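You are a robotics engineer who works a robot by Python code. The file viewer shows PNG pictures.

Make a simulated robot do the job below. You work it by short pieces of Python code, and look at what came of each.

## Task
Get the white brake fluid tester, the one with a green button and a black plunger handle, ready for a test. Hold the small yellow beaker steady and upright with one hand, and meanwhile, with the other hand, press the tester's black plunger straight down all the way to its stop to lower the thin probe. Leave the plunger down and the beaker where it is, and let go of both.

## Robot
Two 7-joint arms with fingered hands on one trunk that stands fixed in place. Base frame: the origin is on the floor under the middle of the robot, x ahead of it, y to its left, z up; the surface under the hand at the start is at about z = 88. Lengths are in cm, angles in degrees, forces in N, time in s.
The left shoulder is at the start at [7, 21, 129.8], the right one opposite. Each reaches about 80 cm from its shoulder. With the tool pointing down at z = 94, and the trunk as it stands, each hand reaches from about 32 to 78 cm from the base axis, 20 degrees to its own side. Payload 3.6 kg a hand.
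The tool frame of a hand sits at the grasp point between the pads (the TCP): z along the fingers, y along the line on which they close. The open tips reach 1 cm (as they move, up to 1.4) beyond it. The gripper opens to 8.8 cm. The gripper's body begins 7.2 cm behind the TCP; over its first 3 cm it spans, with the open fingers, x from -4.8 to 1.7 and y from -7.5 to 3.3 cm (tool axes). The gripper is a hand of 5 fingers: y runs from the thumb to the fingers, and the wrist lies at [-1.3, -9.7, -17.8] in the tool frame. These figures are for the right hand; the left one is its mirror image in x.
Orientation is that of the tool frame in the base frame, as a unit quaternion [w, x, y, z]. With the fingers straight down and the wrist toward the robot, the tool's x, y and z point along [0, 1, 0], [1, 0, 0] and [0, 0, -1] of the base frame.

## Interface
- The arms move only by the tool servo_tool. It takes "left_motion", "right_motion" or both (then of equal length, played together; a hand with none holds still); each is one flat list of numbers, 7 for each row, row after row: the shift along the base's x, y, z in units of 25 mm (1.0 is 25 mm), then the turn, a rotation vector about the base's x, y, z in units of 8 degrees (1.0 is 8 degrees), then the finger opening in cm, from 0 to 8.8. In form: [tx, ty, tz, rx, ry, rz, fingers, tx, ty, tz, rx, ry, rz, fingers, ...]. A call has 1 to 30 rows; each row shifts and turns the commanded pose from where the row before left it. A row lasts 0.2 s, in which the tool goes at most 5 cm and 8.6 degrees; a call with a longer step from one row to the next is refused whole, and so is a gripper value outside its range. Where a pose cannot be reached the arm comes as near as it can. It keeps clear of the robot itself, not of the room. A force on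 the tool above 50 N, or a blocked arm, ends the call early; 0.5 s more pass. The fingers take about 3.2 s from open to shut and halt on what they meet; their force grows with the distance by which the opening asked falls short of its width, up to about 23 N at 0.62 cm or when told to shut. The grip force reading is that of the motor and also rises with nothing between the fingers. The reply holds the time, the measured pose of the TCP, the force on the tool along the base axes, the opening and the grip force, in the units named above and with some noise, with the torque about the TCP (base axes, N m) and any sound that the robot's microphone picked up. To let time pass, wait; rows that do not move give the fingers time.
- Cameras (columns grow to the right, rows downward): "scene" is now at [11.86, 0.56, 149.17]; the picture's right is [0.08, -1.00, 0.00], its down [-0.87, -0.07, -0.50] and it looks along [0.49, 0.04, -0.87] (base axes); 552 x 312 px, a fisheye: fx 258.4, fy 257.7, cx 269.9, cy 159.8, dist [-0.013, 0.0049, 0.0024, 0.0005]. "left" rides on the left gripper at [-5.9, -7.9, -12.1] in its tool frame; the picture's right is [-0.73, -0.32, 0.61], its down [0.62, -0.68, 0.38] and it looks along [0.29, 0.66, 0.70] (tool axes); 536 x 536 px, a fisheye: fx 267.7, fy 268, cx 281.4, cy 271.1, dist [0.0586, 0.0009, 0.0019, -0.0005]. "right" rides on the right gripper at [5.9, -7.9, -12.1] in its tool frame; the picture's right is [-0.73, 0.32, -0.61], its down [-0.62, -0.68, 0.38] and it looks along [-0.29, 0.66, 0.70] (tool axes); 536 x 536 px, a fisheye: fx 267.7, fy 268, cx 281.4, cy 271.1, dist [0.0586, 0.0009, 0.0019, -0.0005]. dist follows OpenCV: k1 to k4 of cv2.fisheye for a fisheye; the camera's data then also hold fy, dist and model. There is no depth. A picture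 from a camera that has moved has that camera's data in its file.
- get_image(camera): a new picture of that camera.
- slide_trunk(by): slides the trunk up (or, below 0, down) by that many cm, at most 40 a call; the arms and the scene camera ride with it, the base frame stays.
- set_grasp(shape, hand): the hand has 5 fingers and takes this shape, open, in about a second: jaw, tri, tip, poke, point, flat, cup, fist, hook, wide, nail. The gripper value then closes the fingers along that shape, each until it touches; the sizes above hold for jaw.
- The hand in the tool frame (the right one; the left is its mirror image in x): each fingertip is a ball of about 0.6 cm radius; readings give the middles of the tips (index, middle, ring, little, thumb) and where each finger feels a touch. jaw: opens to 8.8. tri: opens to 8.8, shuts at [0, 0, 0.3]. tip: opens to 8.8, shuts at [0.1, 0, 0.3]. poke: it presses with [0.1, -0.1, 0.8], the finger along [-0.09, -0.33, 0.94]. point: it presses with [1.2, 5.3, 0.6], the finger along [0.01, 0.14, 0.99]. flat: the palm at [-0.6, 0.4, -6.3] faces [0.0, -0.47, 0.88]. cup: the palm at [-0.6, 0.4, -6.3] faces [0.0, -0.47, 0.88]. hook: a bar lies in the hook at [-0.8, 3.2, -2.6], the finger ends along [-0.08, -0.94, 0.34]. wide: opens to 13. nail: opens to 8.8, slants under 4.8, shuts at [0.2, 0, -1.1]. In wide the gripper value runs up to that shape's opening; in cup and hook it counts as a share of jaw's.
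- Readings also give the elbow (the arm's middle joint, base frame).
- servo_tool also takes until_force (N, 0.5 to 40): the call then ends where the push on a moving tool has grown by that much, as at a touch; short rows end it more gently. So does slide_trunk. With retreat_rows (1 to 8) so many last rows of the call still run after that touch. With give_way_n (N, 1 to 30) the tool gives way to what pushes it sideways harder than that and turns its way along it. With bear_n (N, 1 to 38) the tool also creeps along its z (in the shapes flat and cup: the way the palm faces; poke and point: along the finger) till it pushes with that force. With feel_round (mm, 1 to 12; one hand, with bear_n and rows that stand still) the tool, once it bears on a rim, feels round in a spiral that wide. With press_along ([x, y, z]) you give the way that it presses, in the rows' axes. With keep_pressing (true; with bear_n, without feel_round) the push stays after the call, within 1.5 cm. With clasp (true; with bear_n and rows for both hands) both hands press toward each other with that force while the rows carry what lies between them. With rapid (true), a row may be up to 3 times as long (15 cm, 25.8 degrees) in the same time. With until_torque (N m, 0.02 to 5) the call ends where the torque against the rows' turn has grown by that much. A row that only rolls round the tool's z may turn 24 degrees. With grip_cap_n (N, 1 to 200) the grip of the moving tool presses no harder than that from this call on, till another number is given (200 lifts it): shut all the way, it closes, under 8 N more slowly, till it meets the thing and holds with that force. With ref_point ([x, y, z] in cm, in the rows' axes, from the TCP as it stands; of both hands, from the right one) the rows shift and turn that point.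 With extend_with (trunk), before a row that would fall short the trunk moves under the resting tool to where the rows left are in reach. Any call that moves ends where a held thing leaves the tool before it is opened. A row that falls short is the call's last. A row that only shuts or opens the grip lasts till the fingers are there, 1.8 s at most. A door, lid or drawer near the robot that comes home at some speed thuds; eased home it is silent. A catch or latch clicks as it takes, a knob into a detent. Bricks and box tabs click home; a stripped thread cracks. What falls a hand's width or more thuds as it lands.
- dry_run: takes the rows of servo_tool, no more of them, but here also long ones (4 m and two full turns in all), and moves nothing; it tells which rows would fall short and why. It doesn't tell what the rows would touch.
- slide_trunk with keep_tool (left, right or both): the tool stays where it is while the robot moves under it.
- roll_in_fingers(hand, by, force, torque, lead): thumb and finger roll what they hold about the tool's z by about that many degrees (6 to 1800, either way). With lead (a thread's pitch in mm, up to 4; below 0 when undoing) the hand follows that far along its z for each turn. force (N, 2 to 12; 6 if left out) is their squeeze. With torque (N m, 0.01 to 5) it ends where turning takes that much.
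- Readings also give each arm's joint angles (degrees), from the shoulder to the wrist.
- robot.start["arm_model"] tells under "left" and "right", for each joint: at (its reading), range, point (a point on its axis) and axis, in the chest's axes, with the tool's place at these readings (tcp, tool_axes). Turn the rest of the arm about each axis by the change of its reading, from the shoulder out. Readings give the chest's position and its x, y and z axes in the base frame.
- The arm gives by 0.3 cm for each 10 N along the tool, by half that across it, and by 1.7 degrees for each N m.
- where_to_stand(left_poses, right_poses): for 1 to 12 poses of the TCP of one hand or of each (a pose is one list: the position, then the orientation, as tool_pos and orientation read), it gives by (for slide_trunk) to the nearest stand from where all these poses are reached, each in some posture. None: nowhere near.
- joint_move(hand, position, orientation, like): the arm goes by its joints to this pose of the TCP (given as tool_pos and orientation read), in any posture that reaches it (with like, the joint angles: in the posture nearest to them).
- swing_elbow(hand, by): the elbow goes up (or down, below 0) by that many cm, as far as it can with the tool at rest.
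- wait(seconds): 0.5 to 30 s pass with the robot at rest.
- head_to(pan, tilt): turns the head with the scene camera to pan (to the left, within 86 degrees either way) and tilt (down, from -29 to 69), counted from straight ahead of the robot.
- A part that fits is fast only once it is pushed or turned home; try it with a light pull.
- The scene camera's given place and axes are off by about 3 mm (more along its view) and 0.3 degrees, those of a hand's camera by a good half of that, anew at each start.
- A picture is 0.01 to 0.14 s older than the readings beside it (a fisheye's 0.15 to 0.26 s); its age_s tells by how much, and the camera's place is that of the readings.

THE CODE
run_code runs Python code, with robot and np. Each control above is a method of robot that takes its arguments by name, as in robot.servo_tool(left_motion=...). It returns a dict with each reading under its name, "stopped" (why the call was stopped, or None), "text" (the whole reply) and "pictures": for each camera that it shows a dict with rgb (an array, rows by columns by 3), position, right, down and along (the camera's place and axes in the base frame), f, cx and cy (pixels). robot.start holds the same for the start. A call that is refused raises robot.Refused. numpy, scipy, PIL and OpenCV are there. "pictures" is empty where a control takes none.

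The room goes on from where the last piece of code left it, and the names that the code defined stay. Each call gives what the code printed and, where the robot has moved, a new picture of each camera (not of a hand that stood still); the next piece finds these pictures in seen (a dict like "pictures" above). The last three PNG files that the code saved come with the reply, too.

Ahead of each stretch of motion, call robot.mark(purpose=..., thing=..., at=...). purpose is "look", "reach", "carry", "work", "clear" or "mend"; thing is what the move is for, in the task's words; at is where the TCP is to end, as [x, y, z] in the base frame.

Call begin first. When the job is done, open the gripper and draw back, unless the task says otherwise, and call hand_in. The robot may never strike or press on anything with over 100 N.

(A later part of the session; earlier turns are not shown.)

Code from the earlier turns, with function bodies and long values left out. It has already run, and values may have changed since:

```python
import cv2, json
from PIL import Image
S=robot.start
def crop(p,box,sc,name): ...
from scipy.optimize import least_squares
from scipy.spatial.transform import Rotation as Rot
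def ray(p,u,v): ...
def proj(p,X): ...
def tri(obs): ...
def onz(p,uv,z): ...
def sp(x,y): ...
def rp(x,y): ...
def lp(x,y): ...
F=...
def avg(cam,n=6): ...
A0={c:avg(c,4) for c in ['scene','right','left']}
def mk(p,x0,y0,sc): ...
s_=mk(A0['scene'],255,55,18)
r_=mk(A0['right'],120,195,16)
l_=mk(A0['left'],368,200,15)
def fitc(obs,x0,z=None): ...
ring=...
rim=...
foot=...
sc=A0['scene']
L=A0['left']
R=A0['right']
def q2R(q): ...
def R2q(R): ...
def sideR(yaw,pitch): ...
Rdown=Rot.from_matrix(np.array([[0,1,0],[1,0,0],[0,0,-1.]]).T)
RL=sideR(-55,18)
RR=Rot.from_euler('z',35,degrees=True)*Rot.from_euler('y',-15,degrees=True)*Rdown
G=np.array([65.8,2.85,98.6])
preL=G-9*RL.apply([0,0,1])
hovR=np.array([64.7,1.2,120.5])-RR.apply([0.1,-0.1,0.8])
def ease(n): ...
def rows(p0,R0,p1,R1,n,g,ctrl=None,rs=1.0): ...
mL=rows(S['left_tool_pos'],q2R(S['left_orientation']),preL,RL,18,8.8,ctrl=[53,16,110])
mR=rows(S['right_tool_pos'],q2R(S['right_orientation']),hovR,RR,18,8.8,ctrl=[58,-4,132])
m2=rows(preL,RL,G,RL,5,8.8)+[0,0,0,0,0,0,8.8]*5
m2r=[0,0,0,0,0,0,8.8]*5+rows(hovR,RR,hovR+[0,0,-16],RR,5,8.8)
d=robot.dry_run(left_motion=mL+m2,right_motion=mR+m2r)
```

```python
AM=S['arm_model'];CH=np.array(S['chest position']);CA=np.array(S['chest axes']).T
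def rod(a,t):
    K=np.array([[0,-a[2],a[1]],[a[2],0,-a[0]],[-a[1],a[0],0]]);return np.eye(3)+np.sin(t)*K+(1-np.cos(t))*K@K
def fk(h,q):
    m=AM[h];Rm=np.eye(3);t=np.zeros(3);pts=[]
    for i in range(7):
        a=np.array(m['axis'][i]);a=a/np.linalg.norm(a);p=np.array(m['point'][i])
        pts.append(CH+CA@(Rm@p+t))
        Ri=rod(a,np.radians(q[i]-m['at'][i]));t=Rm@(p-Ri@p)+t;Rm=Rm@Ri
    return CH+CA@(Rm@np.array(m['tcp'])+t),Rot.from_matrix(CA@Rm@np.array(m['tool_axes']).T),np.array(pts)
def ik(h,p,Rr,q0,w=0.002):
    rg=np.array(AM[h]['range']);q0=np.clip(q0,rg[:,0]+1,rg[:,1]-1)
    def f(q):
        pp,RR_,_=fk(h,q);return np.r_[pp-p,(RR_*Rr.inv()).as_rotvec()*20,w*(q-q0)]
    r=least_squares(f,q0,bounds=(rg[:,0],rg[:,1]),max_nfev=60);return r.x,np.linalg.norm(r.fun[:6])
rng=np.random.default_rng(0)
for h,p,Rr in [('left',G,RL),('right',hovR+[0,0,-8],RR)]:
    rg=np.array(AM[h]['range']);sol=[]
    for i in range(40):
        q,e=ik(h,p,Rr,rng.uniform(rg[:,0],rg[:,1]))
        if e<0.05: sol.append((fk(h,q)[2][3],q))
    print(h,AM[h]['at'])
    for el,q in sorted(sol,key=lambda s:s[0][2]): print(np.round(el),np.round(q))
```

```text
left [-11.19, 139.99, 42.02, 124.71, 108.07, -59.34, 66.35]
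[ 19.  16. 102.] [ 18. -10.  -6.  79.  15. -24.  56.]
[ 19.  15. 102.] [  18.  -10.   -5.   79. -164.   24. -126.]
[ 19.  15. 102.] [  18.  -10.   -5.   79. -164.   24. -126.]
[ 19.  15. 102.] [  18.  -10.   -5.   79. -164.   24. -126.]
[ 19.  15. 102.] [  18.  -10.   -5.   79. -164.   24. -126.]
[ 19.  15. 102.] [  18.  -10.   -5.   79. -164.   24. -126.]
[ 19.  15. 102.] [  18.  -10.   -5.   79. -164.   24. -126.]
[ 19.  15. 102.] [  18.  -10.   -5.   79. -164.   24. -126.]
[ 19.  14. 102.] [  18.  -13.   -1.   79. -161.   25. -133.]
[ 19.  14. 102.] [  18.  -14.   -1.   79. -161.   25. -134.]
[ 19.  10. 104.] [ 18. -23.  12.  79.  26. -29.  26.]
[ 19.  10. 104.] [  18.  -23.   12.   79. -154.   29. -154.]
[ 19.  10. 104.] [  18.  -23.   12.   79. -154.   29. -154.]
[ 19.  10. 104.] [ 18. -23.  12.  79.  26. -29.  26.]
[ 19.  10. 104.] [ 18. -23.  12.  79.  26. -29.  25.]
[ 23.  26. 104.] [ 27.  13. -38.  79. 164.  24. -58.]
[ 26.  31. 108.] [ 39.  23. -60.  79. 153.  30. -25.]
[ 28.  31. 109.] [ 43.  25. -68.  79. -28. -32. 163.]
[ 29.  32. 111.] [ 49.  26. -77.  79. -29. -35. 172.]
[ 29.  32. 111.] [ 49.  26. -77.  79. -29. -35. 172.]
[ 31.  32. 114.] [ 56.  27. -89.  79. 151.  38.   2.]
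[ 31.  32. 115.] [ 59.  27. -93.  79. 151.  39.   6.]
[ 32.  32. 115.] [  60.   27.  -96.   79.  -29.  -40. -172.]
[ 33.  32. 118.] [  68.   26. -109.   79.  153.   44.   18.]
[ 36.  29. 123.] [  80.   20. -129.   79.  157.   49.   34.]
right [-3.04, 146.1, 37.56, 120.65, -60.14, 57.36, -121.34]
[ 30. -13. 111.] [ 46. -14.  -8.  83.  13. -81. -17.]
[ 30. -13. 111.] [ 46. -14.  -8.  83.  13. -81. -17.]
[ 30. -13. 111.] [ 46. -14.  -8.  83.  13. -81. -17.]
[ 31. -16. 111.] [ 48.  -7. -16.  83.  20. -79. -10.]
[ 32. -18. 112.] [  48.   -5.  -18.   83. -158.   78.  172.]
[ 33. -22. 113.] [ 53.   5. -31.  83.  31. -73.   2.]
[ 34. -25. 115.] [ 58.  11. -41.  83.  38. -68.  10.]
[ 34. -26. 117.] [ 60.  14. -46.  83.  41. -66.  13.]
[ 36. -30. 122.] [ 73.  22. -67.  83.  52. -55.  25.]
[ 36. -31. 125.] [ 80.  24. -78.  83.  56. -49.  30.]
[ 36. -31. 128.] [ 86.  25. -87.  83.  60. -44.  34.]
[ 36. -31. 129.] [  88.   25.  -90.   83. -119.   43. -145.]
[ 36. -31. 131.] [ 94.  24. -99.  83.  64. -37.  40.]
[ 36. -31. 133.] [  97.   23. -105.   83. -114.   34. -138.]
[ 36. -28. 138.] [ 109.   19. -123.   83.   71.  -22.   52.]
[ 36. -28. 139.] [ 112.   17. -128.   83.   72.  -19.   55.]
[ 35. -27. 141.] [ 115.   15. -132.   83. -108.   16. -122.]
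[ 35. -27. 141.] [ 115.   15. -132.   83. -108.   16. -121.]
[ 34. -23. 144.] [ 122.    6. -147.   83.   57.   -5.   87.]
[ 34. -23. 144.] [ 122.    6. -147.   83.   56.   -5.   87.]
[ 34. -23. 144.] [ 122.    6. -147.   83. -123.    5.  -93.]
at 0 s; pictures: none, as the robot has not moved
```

```python
print('machine foot FR',onz(sc,(503/4,533/4),88),'BR',onz(sc,(598/4,330/4),88))
o,d=ray(sc,240/4,182/4);print([np.round(onz(sc,(240/4,182/4),z)) for z in (115,120,125,130)])
print('shelf?',)
qL0=np.array(S['left_joint angles']);qR0=np.array(S['right_joint angles'])
def show(h,q0,q1):
    p0=fk(h,q0)[0];p1=fk(h,q1)[0];u=(p1-p0)/np.linalg.norm(p1-p0)
    print(h,np.round(q1))
    for t in np.linspace(0,1,11):
        p,Rr,pts=fk(h,q0+(q1-q0)*t);v=p-p0
        print(round(t,1),np.round(p),'dev',round(np.linalg.norm(v-(v@u)*u)),'elb',np.round(pts[3]),'wr',np.round(pts[5]),'z',np.round(Rr.apply([0,0,1]),1))
q,e=ik('left',preL,RL,np.array([22,15,-25,90,0,-25,90.]));print(e);qL1=q;show('left',qL0,q)
q,e=ik('right',hovR,RR,np.array([80,24,-70,83,-120,49,-145.]));print(e);qR1=q;show('right',qR0,q)
```

```text
machine foot FR [52.84349216 51.53547911 88.        ] BR [76.58444443 51.5362228  88.        ]
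[array([ 71.,  79., 115.]), array([ 63.,  67., 120.]), array([ 54.,  56., 125.]), array([ 45.,  45., 130.])]
shelf?
0.00021000840161617733
left [ 13.  18. -22.  99.   6. -29.  95.]
0.0 [ 42.  16. 132.] dev 0 elb [ 14.  39. 154.] wr [ 33.  17. 150.] z [ 0.  0. -1.]
0.1 [ 47.  22. 134.] dev 8 elb [ 12.  44. 149.] wr [ 34.  25. 150.] z [ 0.2 -0.2 -1. ]
0.2 [ 50.  28. 134.] dev 15 elb [ 11.  48. 144.] wr [ 35.  32. 148.] z [ 0.3 -0.3 -0.9]
0.3 [ 52.  34. 132.] dev 21 elb [ 10.  51. 138.] wr [ 36.  38. 144.] z [ 0.4 -0.4 -0.8]
0.4 [ 54.  39. 128.] dev 26 elb [ 10.  52. 131.] wr [ 37.  42. 138.] z [ 0.5 -0.4 -0.8]
0.5 [ 55.  41. 122.] dev 28 elb [ 10.  51. 124.] wr [ 38.  44. 131.] z [ 0.6 -0.5 -0.7]
0.6 [ 57.  40. 115.] dev 28 elb [ 11.  49. 118.] wr [ 39.  44. 124.] z [ 0.6 -0.5 -0.6]
0.7 [ 58.  37. 109.] dev 25 elb [ 12.  46. 112.] wr [ 40.  41. 117.] z [ 0.6 -0.6 -0.5]
0.8 [ 60.  30. 104.] dev 19 elb [ 13.  41. 107.] wr [ 41.  35. 111.] z [ 0.6 -0.6 -0.5]
0.9 [ 61.  21. 101.] dev 11 elb [ 15.  36. 104.] wr [ 42.  27. 107.] z [ 0.6 -0.7 -0.4]
1.0 [ 61.  10. 101.] dev 0 elb [ 16.  29. 102.] wr [ 43.  18. 106.] z [ 0.5 -0.8 -0.3]
0.0002992609630287562
right [  86.   23.  -73.   82. -117.   57. -154.]
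0.0 [ 41. -15. 136.] dev 0 elb [ 11. -37. 156.] wr [ 32. -16. 154.] z [ 0.  0. -1.]
0.1 [ 44. -24. 140.] dev 9 elb [  7. -42. 152.] wr [ 31. -26. 156.] z [ 0.2  0.1 -1. ]
0.2 [ 45. -32. 141.] dev 17 elb [  5. -47. 147.] wr [ 31. -36. 155.] z [ 0.3  0.2 -0.9]
0.3 [ 47. -39. 139.] dev 23 elb [  6. -50. 140.] wr [ 32. -43. 152.] z [ 0.3  0.4 -0.9]
0.4 [ 49. -42. 134.] dev 27 elb [  8. -52. 134.] wr [ 34. -47. 146.] z [ 0.3  0.4 -0.8]
0.5 [ 53. -41. 129.] dev 29 elb [ 12. -51. 129.] wr [ 38. -48. 141.] z [ 0.3  0.5 -0.8]
0.6 [ 57. -36. 124.] dev 28 elb [ 17. -50. 125.] wr [ 43. -45. 136.] z [ 0.2  0.6 -0.8]
0.7 [ 61. -28. 122.] dev 24 elb [ 23. -47. 123.] wr [ 49. -38. 134.] z [ 0.2  0.5 -0.8]
0.8 [ 64. -18. 120.] dev 17 elb [ 29. -42. 123.] wr [ 53. -29. 133.] z [ 0.1  0.5 -0.9]
0.9 [ 65.  -8. 121.] dev 8 elb [ 33. -37. 125.] wr [ 55. -19. 134.] z [ 0.1  0.3 -0.9]
1.0 [ 65.   1. 121.] dev 0 elb [ 36. -30. 129.] wr [ 54.  -8. 136.] z [ 0.2  0.1 -1. ]
at 0 s; pictures: none, as the robot has not moved
```

```python
print('wall foot',onz(sc,(900/4,210/4),88))
def onx(p,uv,x):
    o,d=ray(p,*uv);return o+d*(x-o[0])/d[0]
for p,uv,nm in [(R,(330,3),'R edge'),(R,(430,103),'R edge'),(R,(512,245),'R edge'),(L,(72,145),'L corner'),(L,(188,2),'L edge'),(L,(187,120),'L bracket foot'),(L,(140,112),'L shelf back'),(R,(237,17),'R bracket foot')]:
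    print(nm,[np.round(onx(p,uv,x),1) for x in (60,65,70,85)])
crop(L,(0,0,300,260),4,'l.png');crop(R,(200,0,536,300),3,'r.png')
```

```text
wall foot [93.89514281 25.01942582 88.        ]
R edge [array([ 60. ,  -2.8, 147.8]), array([ 65. ,  -1.7, 147.8]), array([ 70. ,  -0.5, 147.8]), array([ 85. ,   3.1, 147.8])]
R edge [array([ 60. , -14.8, 148.3]), array([ 65. , -15.9, 148.3]), array([ 70. , -17. , 148.4]), array([ 85. , -20.2, 148.6])]
R edge [array([ 60. , -33.3, 148.2]), array([ 65. , -37.9, 148.2]), array([ 70. , -42.5, 148.3]), array([ 85. , -56.3, 148.4])]
L corner [array([ 60. ,  21.7, 147.3]), array([ 65. ,  24. , 147.8]), array([ 70. ,  26.3, 148.4]), array([ 85. ,  33.2, 150.1])]
L edge [array([ 60. ,   6.4, 146.9]), array([ 65. ,   5.7, 147.4]), array([ 70. ,   5. , 147.9]), array([ 85. ,   2.8, 149.4])]
L bracket foot [array([ 60. ,  13.7, 140.1]), array([ 65. ,  14.5, 139.3]), array([ 70. ,  15.2, 138.4]), array([ 85. ,  17.4, 135.9])]
L shelf back [array([ 60. ,  15.7, 143.8]), array([ 65. ,  16.9, 143.7]), array([ 70. ,  18. , 143.6]), array([ 85. ,  21.4, 143.3])]
R bracket foot [array([ 60. ,   3.1, 141.7]), array([ 65. ,   5.4, 140.5]), array([ 70. ,   7.7, 139.3]), array([ 85. ,  14.6, 135.8])]
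at 0 s; pictures: l.png, r.png
```

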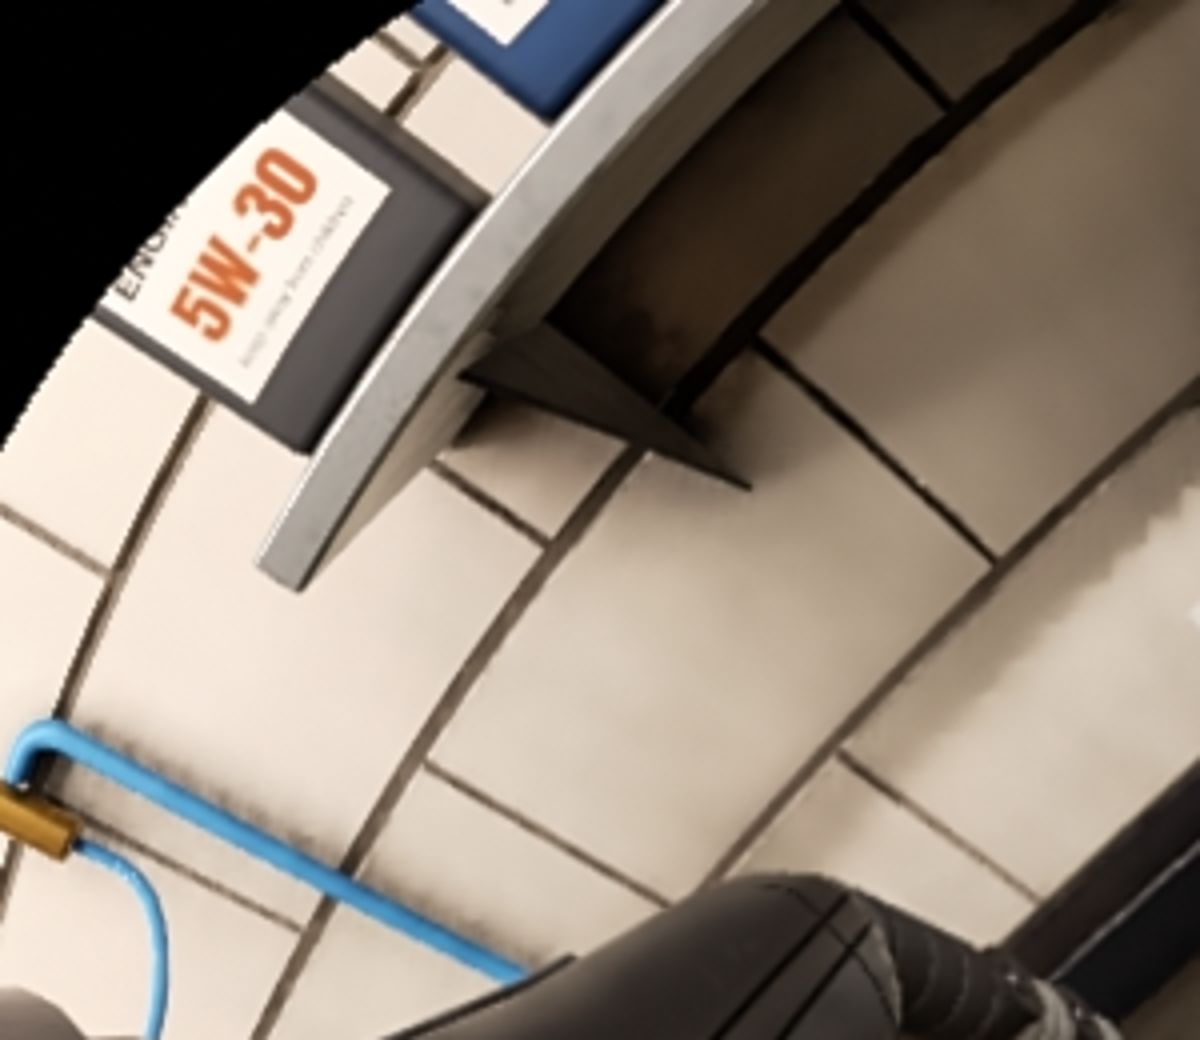

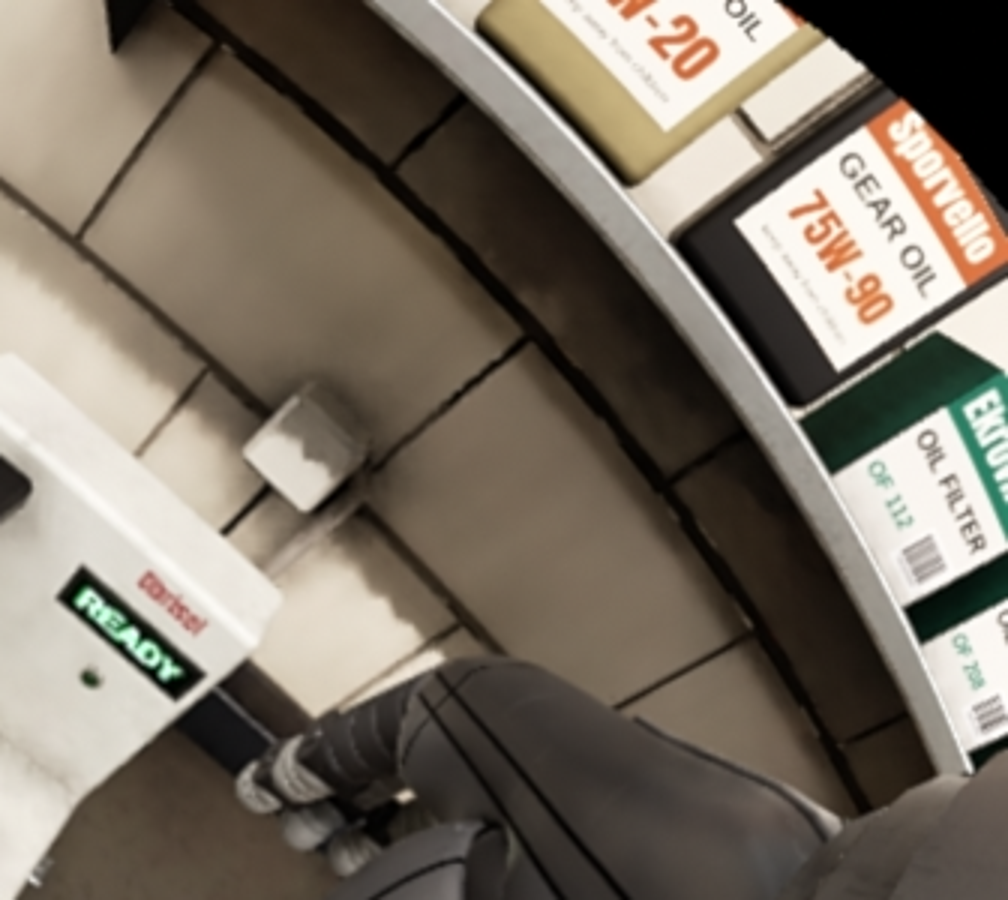

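```python
WL=np.array([56.0,15.5,108.5])
q,e=ik('left',WL,RL,np.array([18,22,-28,105,0,-28,100.]));print(np.round(q),e)
robot.mark(purpose='reach',thing='small yellow beaker',at=[float(x) for x in G])
r=robot.joint_move(hand='left',position=[float(x) for x in WL],orientation=R2q(RL),like=[float(x) for x in q])
print(r['text'])
```

```text
[  9.  36. -20. 118.  12. -38. 105.] 0.00043852768368982695
clock: 3.7
left_tool_pos: [56.02, 15.54, 108.49]
left_orientation: [0.521, 0.372, 0.719, -0.272]
left_wrist_force: [0.2, -0.7, 0.3]
left_wrist_torque: [-0.01, -0.04, 0.0]
left_finger_gap: 8.77
left_grasp_force: 0.0
left_shape: jaw
left_fingertips: [[-0.44, 4.95, 0.18], [0.92, 5.01, 0.31], [2.3, 4.98, -0.07], [3.63, 4.73, -1.6], [-0.04, -4.97, 0.03]]
left_joint angles: [11.0, 40.6, -24.4, 118.9, 7.7, -37.2, 114.5]
left_elbow: [14.19, 40.17, 106.69]
right_tool_pos: [41.45, -14.97, 135.82]
right_orientation: [-0.001, 0.707, 0.707, -0.001]
right_wrist_force: [0.3, 0.3, -0.1]
right_wrist_torque: [0.04, 0.01, -0.01]
right_finger_gap: 8.79
right_grasp_force: 0.0
right_shape: jaw
right_fingertips: [[0.52, 4.9, 0.19], [-0.95, 4.99, 0.28], [-2.28, 4.97, -0.02], [-3.58, 4.81, -1.64], [0.02, -4.94, 0.16]]
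right_joint angles: [-3.0, 146.1, 37.6, 120.7, -60.1, 57.4, -121.4]
right_elbow: [10.81, -36.64, 155.89]
trunk travel left (down, up): [-83.4, 10.6]
chest position: [0.25, 0.02, 129.8]
chest axes: [[1.0, 0.0, -0.0017], [0.0, 1.0, -0.0003], [0.0017, 0.0003, 1.0]]
head pan, tilt: [4.6, 60.2]
at 4 s; pictures: scene, left
```

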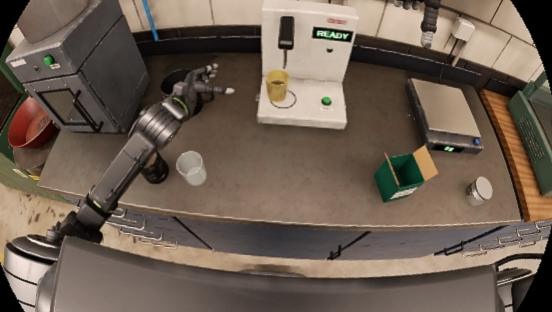

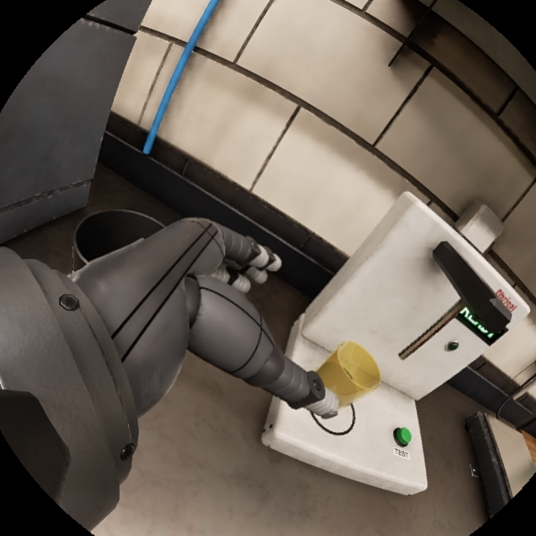

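```python
L1=avg('left',4)
crop(L1,(250,180,536,510),4,'l.png');crop(L1,(300,325,420,445),9,'l2.png')
```

```text
at 4 s; pictures: l.png, l2.png
```

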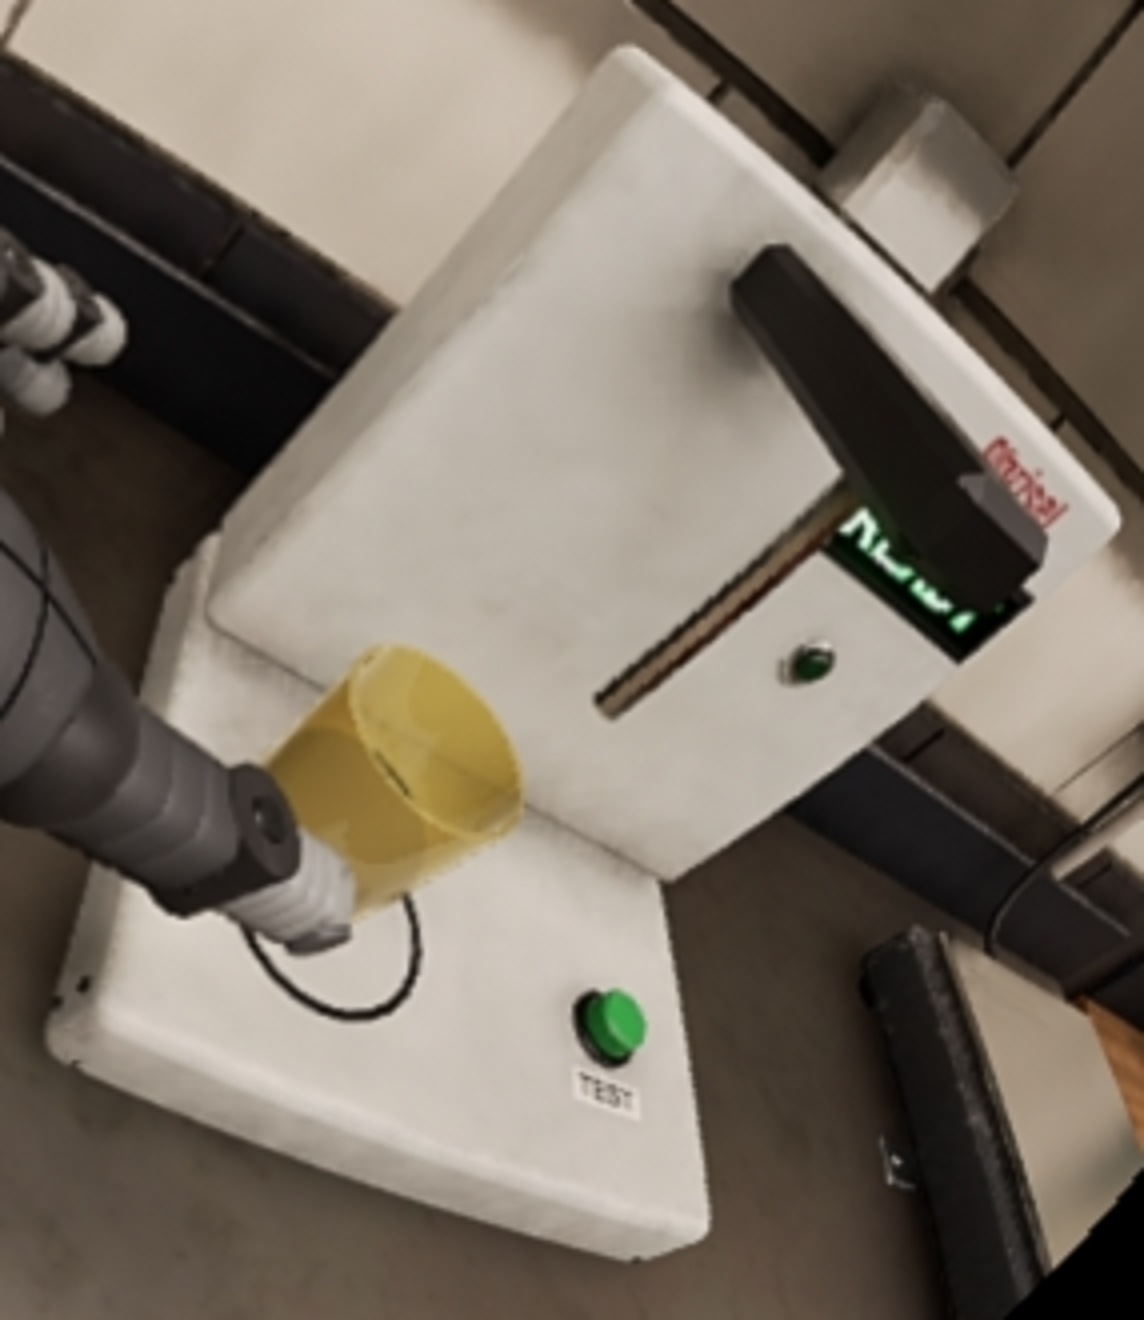

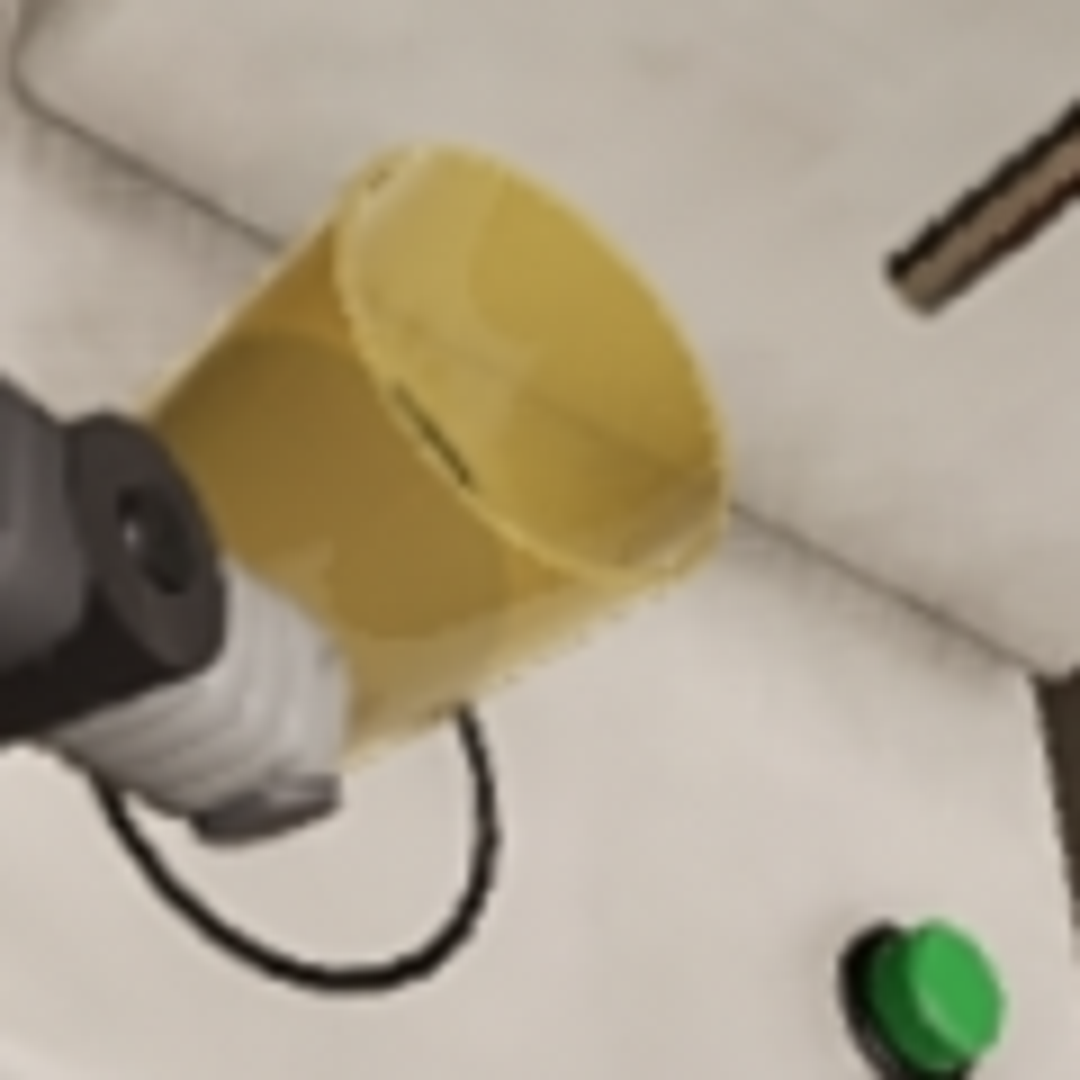

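```python
a_=mk(L1,300,325,9);b_=mk(L1,250,180,4)
ring1=a_([(105,790),(165,885),(260,960),(350,982),(430,960),(478,890),(487,820),(467,720)])
rim1=a_([(435,140),(520,165),(600,228),(670,315),(715,405),(733,480),(715,548),(660,588),(590,590),(510,550),(440,490),(385,410),(345,320),(333,240),(365,170)])
pts={k:list(F[k]) for k in ['button','lamp','probetip','disp_TL','disp_BR','disp_BL','disp_TR','plunger_front_chamfer']}
pts['probetip']=s_([(535,245)])+r_([(625,305)])+l_([(430,165)])+a_([(905,290)])
pts['button']+=a_([(953,990)]);pts['disp_BL']+=b_([(818,548)]);pts['disp_BR']+=b_([(958,664)]);pts['lamp']+=b_([(812,662)]);pts['plunger_front_chamfer']+=b_([(1003,517)])
def camof(p):
    if p['rgb'].shape[0]==312:return 0
    return p.get('cid',1 if abs(p['position'][1]+9.14)<0.1 else 2)
def adj(p,c):
    B=np.stack([p['right'],p['down'],p['along']],1);B2=B@Rot.from_rotvec(np.radians(c[3:])).as_matrix()
    q=dict(p);q['position']=p['position']+B@c[:3];q['right'],q['down'],q['along']=B2.T;return q
th=np.linspace(0,2*np.pi,721)
def circ(c):return np.stack([c[0]+c[3]*np.cos(th),c[1]+c[3]*np.sin(th),c[2]+0*th],1)
def cres(uv,C):
    d=C-np.array(uv);i=np.argmin((d**2).sum(1))%720;t=C[(i+1)%720]-C[i-1 if i else 719];t/=np.linalg.norm(t);return d[i,0]*t[1]-d[i,1]*t[0]
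names=list(pts)
def BA(ringO,rimO,footO):
    def f(x):
        cs=x[:18].reshape(3,6);cache={}
        def g(p):
            if id(p) not in cache:cache[id(p)]=adj(p,cs[camof(p)])
            return cache[id(p)]
        res=list((cs/np.array([[.3,.3,.5,.3,.3,.3],[.17,.17,.25,.2,.2,.2],[.17,.17,.25,.2,.2,.2]])).ravel())
        for O,c in [(ringO,x[18:22]),(rimO,x[22:26]),(footO,[x[22],x[23],x[20],x[26]])]:
            cc={}
            for p,uv in O:
                if id(p) not in cc:cc[id(p)]=proj(g(p),circ(c))
                res.append(cres(uv,cc[id(p)])/0.7)
        for i,k in enumerate(names):
            for p,uv in pts[k]:res+=list((proj(g(p),x[27+3*i:30+3*i])[0]-uv)/0.7)
        return res
    x0=np.r_[np.zeros(18),64.7,1.2,93.2,3.7,65.9,2.9,100.7,3.4,2.8,np.concatenate([tri(pts[k])[0] for k in names])]
    r=least_squares(f,x0,diff_step=None);x=r.x
    print(np.round(x[:18].reshape(3,6),2),'rms',np.std(r.fun));print('ring',x[18:22].round(2),'rim',x[22:26].round(2),'foot r',x[26].round(2))
    for i,k in enumerate(names):print(k,x[27+3*i:30+3*i].round(2))
    return x
X=BA(ring+ring1,rim+rim1,foot)
La=adj(L1,X[12:18])
print('probe top',onx(La,b_([(850,497)])[0][1],64.7))
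print('probe width',np.linalg.norm(onx(La,a_([(885,262)])[0][1],64.7)-onx(La,a_([(930,318)])[0][1],64.7)))
```

```text
[[-0.05 -0.01  0.03 -0.04 -0.04  0.03]
 [ 0.05 -0.15 -0.16  0.09  0.06  0.13]
 [ 0.06 -0.04 -0.08  0.1   0.01 -0.01]] rms 0.5947613878250172
ring [64.92  1.2  93.16  3.78] rim [ 66.08   2.98 100.61   3.43] foot r 2.87
button [ 64.65 -11.6   94.44]
lamp [ 73.57 -11.22 106.23]
probetip [ 64.75   1.2  105.12]
disp_TL [ 73.71  -5.81 113.51]
disp_BR [ 73.73 -16.74 109.72]
disp_BL [ 72.64  -5.8  110.29]
disp_TR [ 73.31 -16.55 113.74]
plunger_front_chamfer [ 60.81   1.23 116.22]
probe top [ 64.7          1.21069869 113.70998416]
probe width 1.1657766169760169
at 4 s; pictures: none, as the robot has not moved
```

```python
RR=Rot.from_euler('z',40,degrees=True)*Rot.from_euler('y',-17,degrees=True)*Rdown
print('finger',RR.apply([-0.09,-0.33,0.94]))
WR=np.array([62.0,-2.0,124.5])
q,e=ik('right',WR,RR,np.array([86,27,-70,88,-117,57,-154.]));print(np.round(q),e)
qq=q
for z in (120,115,110,105):
    qq,e=ik('right',np.array([64.8,1.1,z]),RR,qq);print(z,np.round(qq),round(e,3))
robot.mark(purpose='reach',thing='black plunger',at=[64.8,1.1,118.5])
r=robot.set_grasp(shape='poke',hand='right')
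r=robot.joint_move(hand='right',position=[float(x) for x in WR],orientation=R2q(RR),like=[float(x) for x in q])
print(r['text'])
```

```text
finger [ 0.02663368 -0.09513835 -0.99540913]
[  86.   30.  -68.   90. -111.   58. -159.] 0.00020329908728510906
120 [  83.   24.  -71.   81. -115.   53. -161.] 0.0
115 [  78.   24.  -73.   82. -119.   48. -160.] 0.0
110 [  73.   24.  -75.   81. -123.   44. -160.] 0.0
105 [  69.   23.  -76.   78. -126.   38. -160.] 0.0
clock: 8.7
left_tool_pos: [55.91, 15.54, 108.52]
left_orientation: [0.521, 0.372, 0.719, -0.272]
left_wrist_force: [0.2, -0.1, 0.1]
left_wrist_torque: [-0.04, 0.0, -0.02]
left_finger_gap: 8.77
left_grasp_force: 0.1
left_shape: jaw
left_fingertips: [[-0.44, 4.95, 0.18], [0.92, 5.01, 0.31], [2.3, 4.98, -0.07], [3.63, 4.73, -1.6], [-0.04, -4.97, 0.03]]
left_joint angles: [10.9, 40.7, -24.4, 119.3, 7.5, -37.4, 114.6]
left_elbow: [14.09, 40.18, 106.82]
right_tool_pos: [62.31, -2.04, 124.38]
right_orientation: [0.064, 0.418, 0.896, 0.135]
right_wrist_force: [0.0, 0.6, -0.1]
right_wrist_torque: [0.02, 0.03, -0.04]
right_finger_gap: 0.01
right_grasp_force: 0.0
right_shape: poke
right_fingertips: [[0.17, 0.01, 0.14], [-0.66, -0.33, -3.96], [-2.02, -0.56, -4.64], [-3.2, -0.76, -5.18], [0.65, -0.31, -3.44]]
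right_joint angles: [86.3, 30.5, -68.5, 90.6, -111.3, 58.3, -159.0]
right_elbow: [34.99, -34.14, 129.07]
trunk travel left (down, up): [-83.4, 10.6]
chest position: [0.32, -0.02, 129.75]
chest axes: [[1.0, 0.0, -0.0028], [0.0, 1.0, -0.0003], [0.0028, 0.0003, 1.0]]
head pan, tilt: [4.6, 60.2]
at 9 s; pictures: scene, right
```

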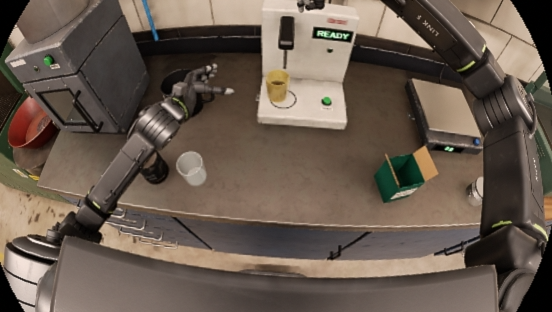

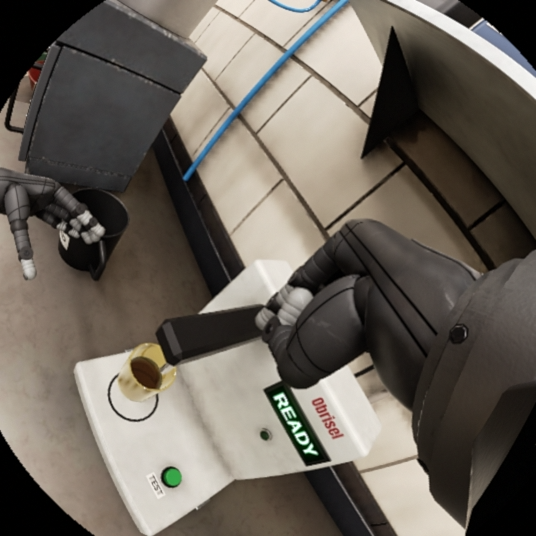

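```python
def overlay(p,box,scl,name,curves):
    im=np.array(Image.fromarray(p['rgb'].astype(np.uint8)).crop(box).resize(((box[2]-box[0])*scl,(box[3]-box[1])*scl),Image.BICUBIC))
    for C,col in curves:
        uv=(proj(p,C)+.5-np.array(box[:2]))*scl
        for u,v in uv: cv2.circle(im,(int(u),int(v)),2,col,-1)
    Image.fromarray(im).save(name)
R1=avg('right',3)
overlay(adj(R1,X[6:12]),(80,280,290,440),5,'r.png',[(circ(X[18:22])[::15],(255,0,0)),(circ(X[22:26])[::15],(0,0,255)),(np.array([[x,1.2,116.4] for x in np.arange(61,73,1.)]),(0,255,0))])
RG=sideR(-55,22)
G=np.array([66.25,2.73,98.1])
pL=np.array(r['left_tool_pos']);pR=np.array(r['right_tool_pos'])
HR=np.array([65.0,1.2,118.2])-RR.apply([0.1,-0.1,0.8])
print(HR,'ball centre',HR+RR.apply([0.17,0.01,0.14]))
mL=rows(pL,q2R(r['left_orientation']),G,RG,14,8.8,ctrl=G-9*RG.apply([0,0,1]),rs=1.5)
mR=rows(pR,q2R(r['right_orientation']),HR,RR,14,0,ctrl=HR+[0,0,4])
print(robot.dry_run(left_motion=mL+[0,0,0,0,0,0,8.8]*6,right_motion=mR+rows(HR,RR,HR+[0,0,-14],RR,6,0))['text'])
```

```text
[ 64.95836018   1.03451931 118.99428098] ball centre [ 64.88776777   1.19720448 118.86332203]
every row is in reach
left fingertips at the last pose, as now bent (base frame): [[70.6, 5.2, 98.5], [70.4, 5.6, 97.2], [69.9, 6.3, 96.0], [68.7, 7.8, 95.4], [62.3, -0.2, 98.0]]
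right fingertips at the last pose, as now bent (base frame): [[64.6, 1.3, 104.9], [64.0, -0.4, 108.8], [64.6, -1.8, 109.3], [65.1, -2.8, 109.9], [63.3, 0.7, 108.3]]
at 9 s; pictures: scene, r.png
```

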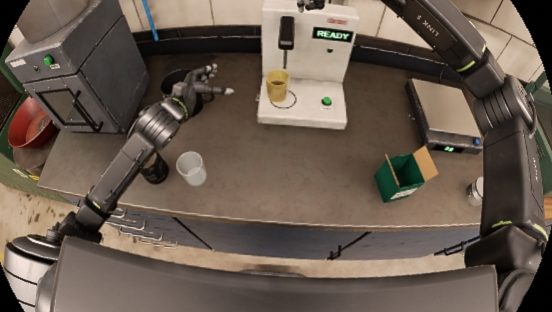

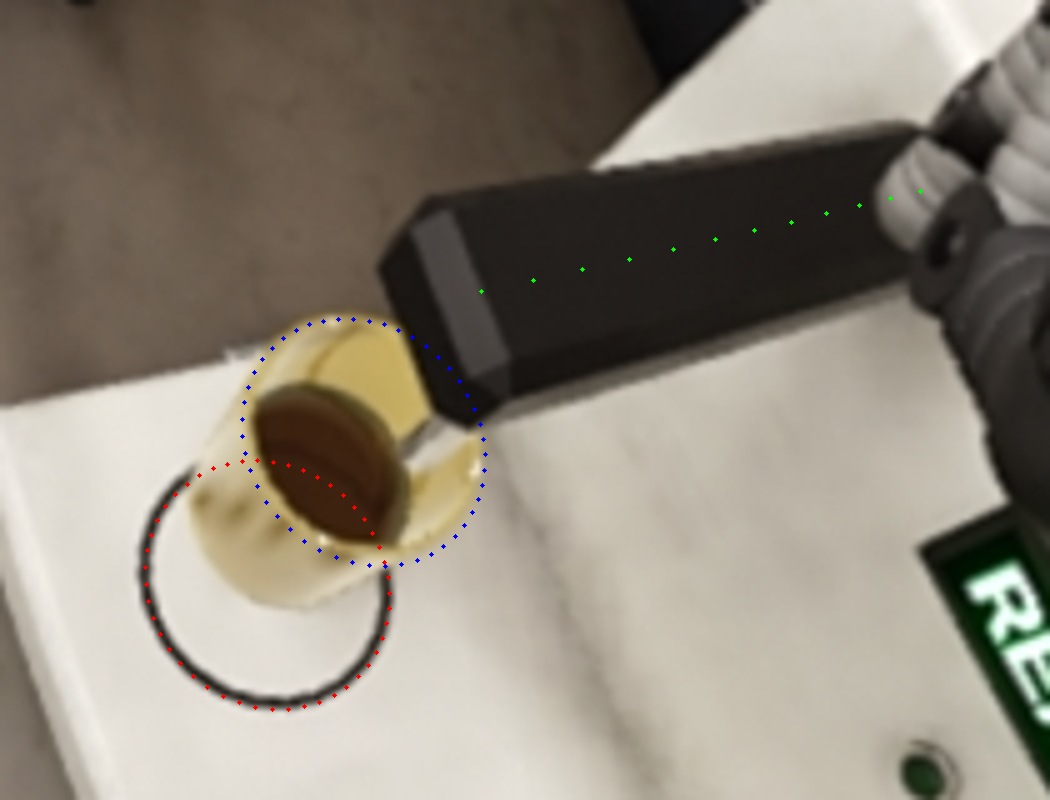

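```python
robot.mark(purpose='reach',thing='small yellow beaker',at=[float(x) for x in G])
r=robot.servo_tool(left_motion=mL,right_motion=mR)
print(r['text'])
L2=avg('left',3);R2=avg('right',3)
crop(L2,(150,180,450,480),4,'l.png');crop(R2,(0,200,330,536),3,'r.png')
```

```text
clock: 12.7
left_tool_pos: [66.41, 2.7, 98.2]
left_orientation: [0.497, 0.384, 0.734, -0.259]
left_wrist_force: [-0.8, 0.8, 0.4]
left_wrist_torque: [-0.02, -0.01, -0.01]
left_finger_gap: 8.77
left_grasp_force: 0.0
left_shape: jaw
left_fingertips: [[-0.44, 4.95, 0.18], [0.92, 5.01, 0.31], [2.3, 4.98, -0.07], [3.63, 4.73, -1.6], [-0.04, -4.97, 0.03]]
left_joint angles: [26.2, 10.4, -34.0, 78.8, -9.2, -26.7, 109.4]
left_elbow: [22.67, 24.97, 103.64]
right_tool_pos: [64.64, 1.04, 119.13]
right_orientation: [0.062, 0.417, 0.897, 0.134]
right_wrist_force: [0.1, -0.1, -0.5]
right_wrist_torque: [-0.02, 0.01, -0.01]
right_finger_gap: 0.01
right_grasp_force: 0.0
right_shape: poke
right_fingertips: [[0.17, 0.01, 0.14], [-0.66, -0.33, -3.96], [-2.02, -0.56, -4.64], [-3.2, -0.76, -5.18], [0.65, -0.31, -3.44]]
right_joint angles: [82.4, 24.6, -71.7, 83.3, -115.9, 52.4, -159.6]
right_elbow: [35.87, -31.41, 126.98]
left joints allow a turn about the tool's z of: [90.0, -140.0]
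right joints allow a turn about the tool's z of: [120.0, 0.0]
trunk travel left (down, up): [-83.4, 10.6]
chest position: [0.46, -0.09, 129.78]
chest axes: [[1.0, 0.0, -0.0032], [0.0, 1.0, 0.0001], [0.0032, -0.0001, 1.0]]
head pan, tilt: [4.6, 60.2]
at 13 s; pictures: scene, right, left, l.png, r.png
```

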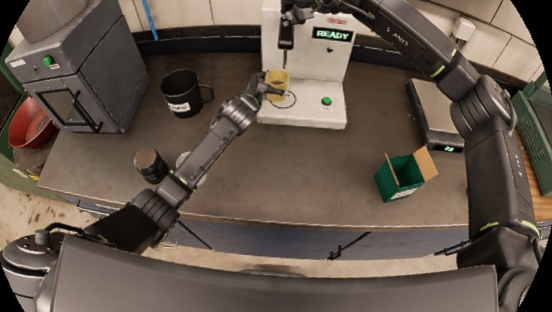

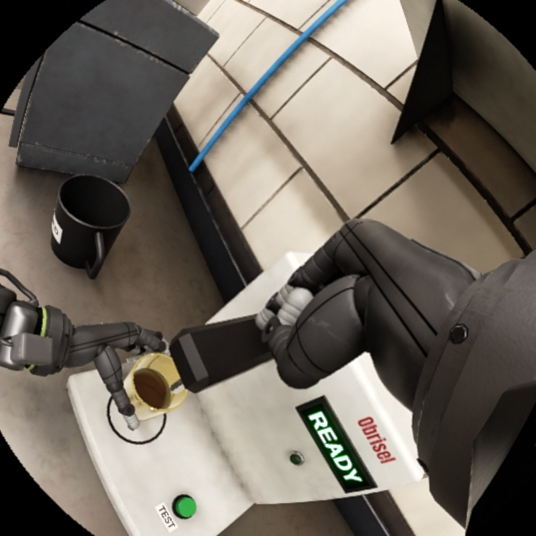

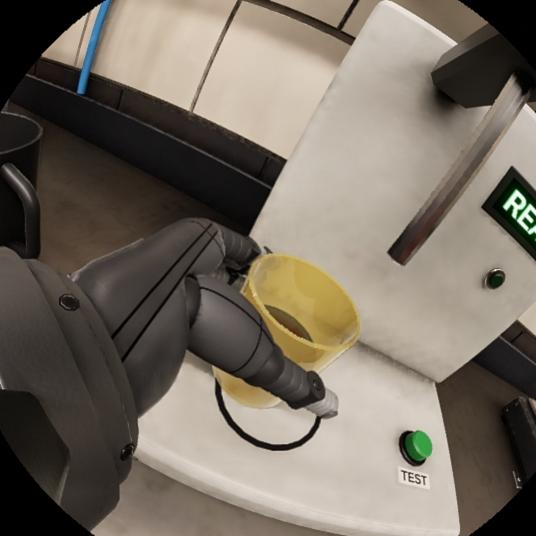

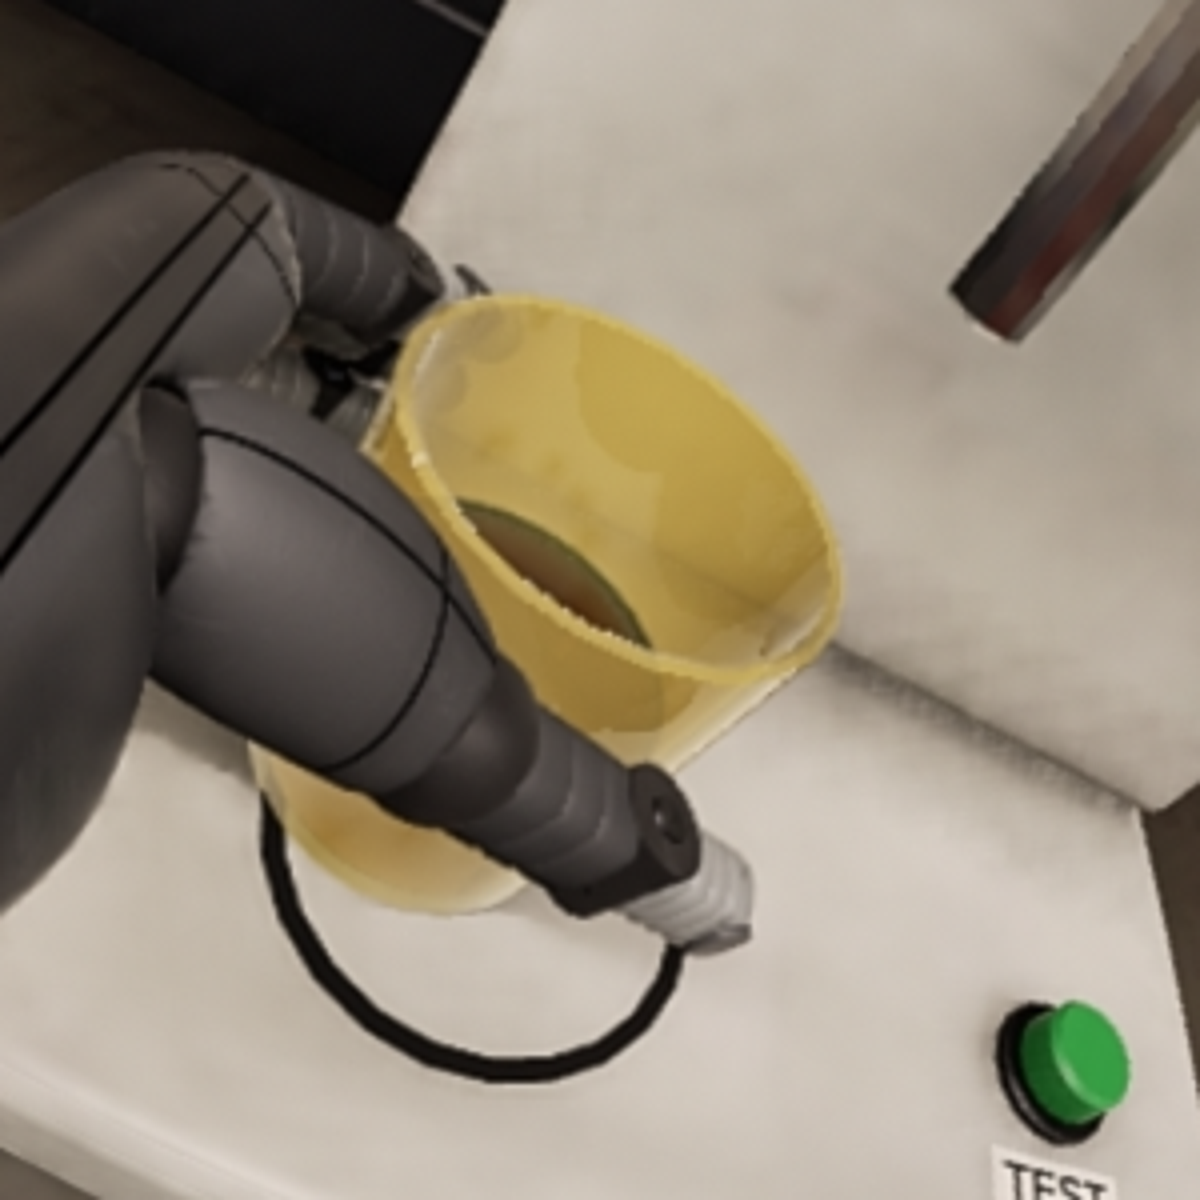

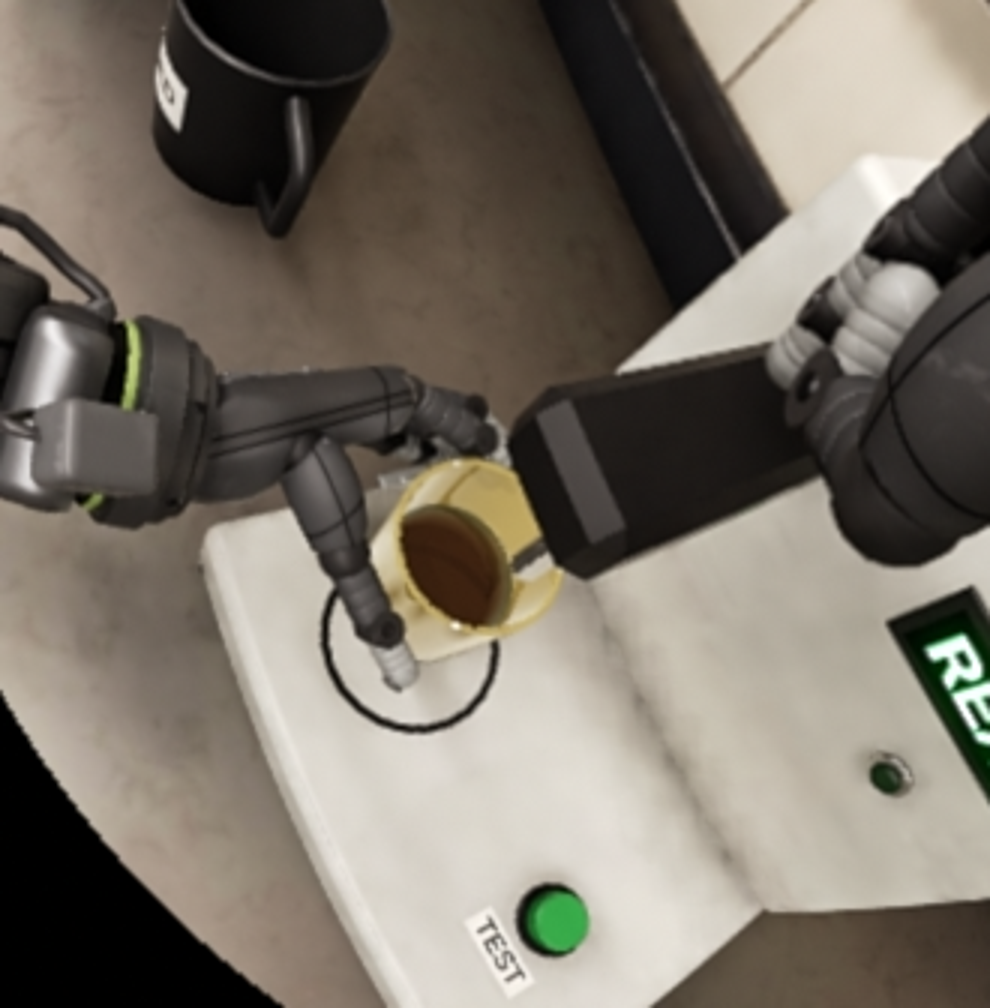

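```python
R1['cid']=1;R2['cid']=1
c_=mk(L2,150,180,4);d_=mk(R2,0,200,3)
ring2=c_([(270,830),(295,930),(350,1005),(440,1058),(520,1070),(600,1050),(660,990),(674,955)])+d_([(326,640),(352,700),(420,730),(478,697),(495,650),(332,600)])
rim2=c_([(510,292),(600,308),(700,360),(780,440),(830,520),(843,590),(815,655),(745,681),(660,670),(560,625),(470,550),(412,470),(392,390),(425,320)])+d_([(460,458),(420,477),(398,530),(420,600),(490,637),(545,615),(563,580)])
foot2=c_([(310,860),(370,900),(440,914),(500,905)])
pts['probetip']+=c_([(985,315)]);pts['button']+=c_([(1090,1056)])+d_([(560,922)]);pts['plunger_front_chamfer']+=d_([(581,472)])
pts['disp_TL']+=d_([(974,586)]);pts['disp_BL']+=d_([(886,624)]);pts['lamp']+=d_([(888,775)])
X=BA(ring+ring1+ring2,rim+rim1+rim2,foot+foot2)
La=adj(L2,X[12:18])
o1,d1=ray(La,*c_([(948,291)])[0][1]);o2,d2=ray(La,*c_([(1020,343)])[0][1])
print('probe dia',np.arccos(d1@d2)*np.linalg.norm(o1-X[33:36]))
Rn=q2R(r['left_orientation']);print('beaker in tool',Rn.inv().apply(np.r_[X[22:24],98.2]-r['left_tool_pos']))
print('fluid',[np.round(np.linalg.norm(onz(La,c_([(560,535)])[0][1],z)[:2]-X[22:24]),2) for z in (96,96.5,97,97.5,98)])
overlay(La,(150,180,450,480),4,'l.png',[(circ(X[18:22])[::10],(255,0,0)),(circ(X[22:26])[::10],(0,0,255)),(circ([X[22],X[23],X[20],X[26]])[::10],(0,160,0))])
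```

```text
[[-0.03  0.05 -0.14 -0.1  -0.01 -0.  ]
 [ 0.13 -0.06 -0.41  0.01  0.09  0.15]
 [-0.02  0.01 -0.15  0.1   0.15 -0.02]] rms 0.6842277293326318
ring [64.8   1.17 93.15  3.77] rim [ 66.05   2.92 100.57   3.41] foot r 3.02
button [ 64.66 -11.75  94.35]
lamp [ 73.48 -11.29 106.22]
probetip [ 64.65   1.15 105.16]
disp_TL [ 73.76  -5.86 113.51]
disp_BR [ 73.67 -16.85 109.73]
disp_BL [ 72.65  -5.79 110.36]
disp_TR [ 73.39 -16.7  113.65]
plunger_front_chamfer [ 60.71   1.16 116.19]
probe dia 0.9184946678790505
beaker in tool [ 0.14486289 -0.16998158 -0.36213555]
fluid [np.float64(3.67), np.float64(3.04), np.float64(2.4), np.float64(1.77), np.float64(1.14)]
at 13 s; pictures: l.png
```

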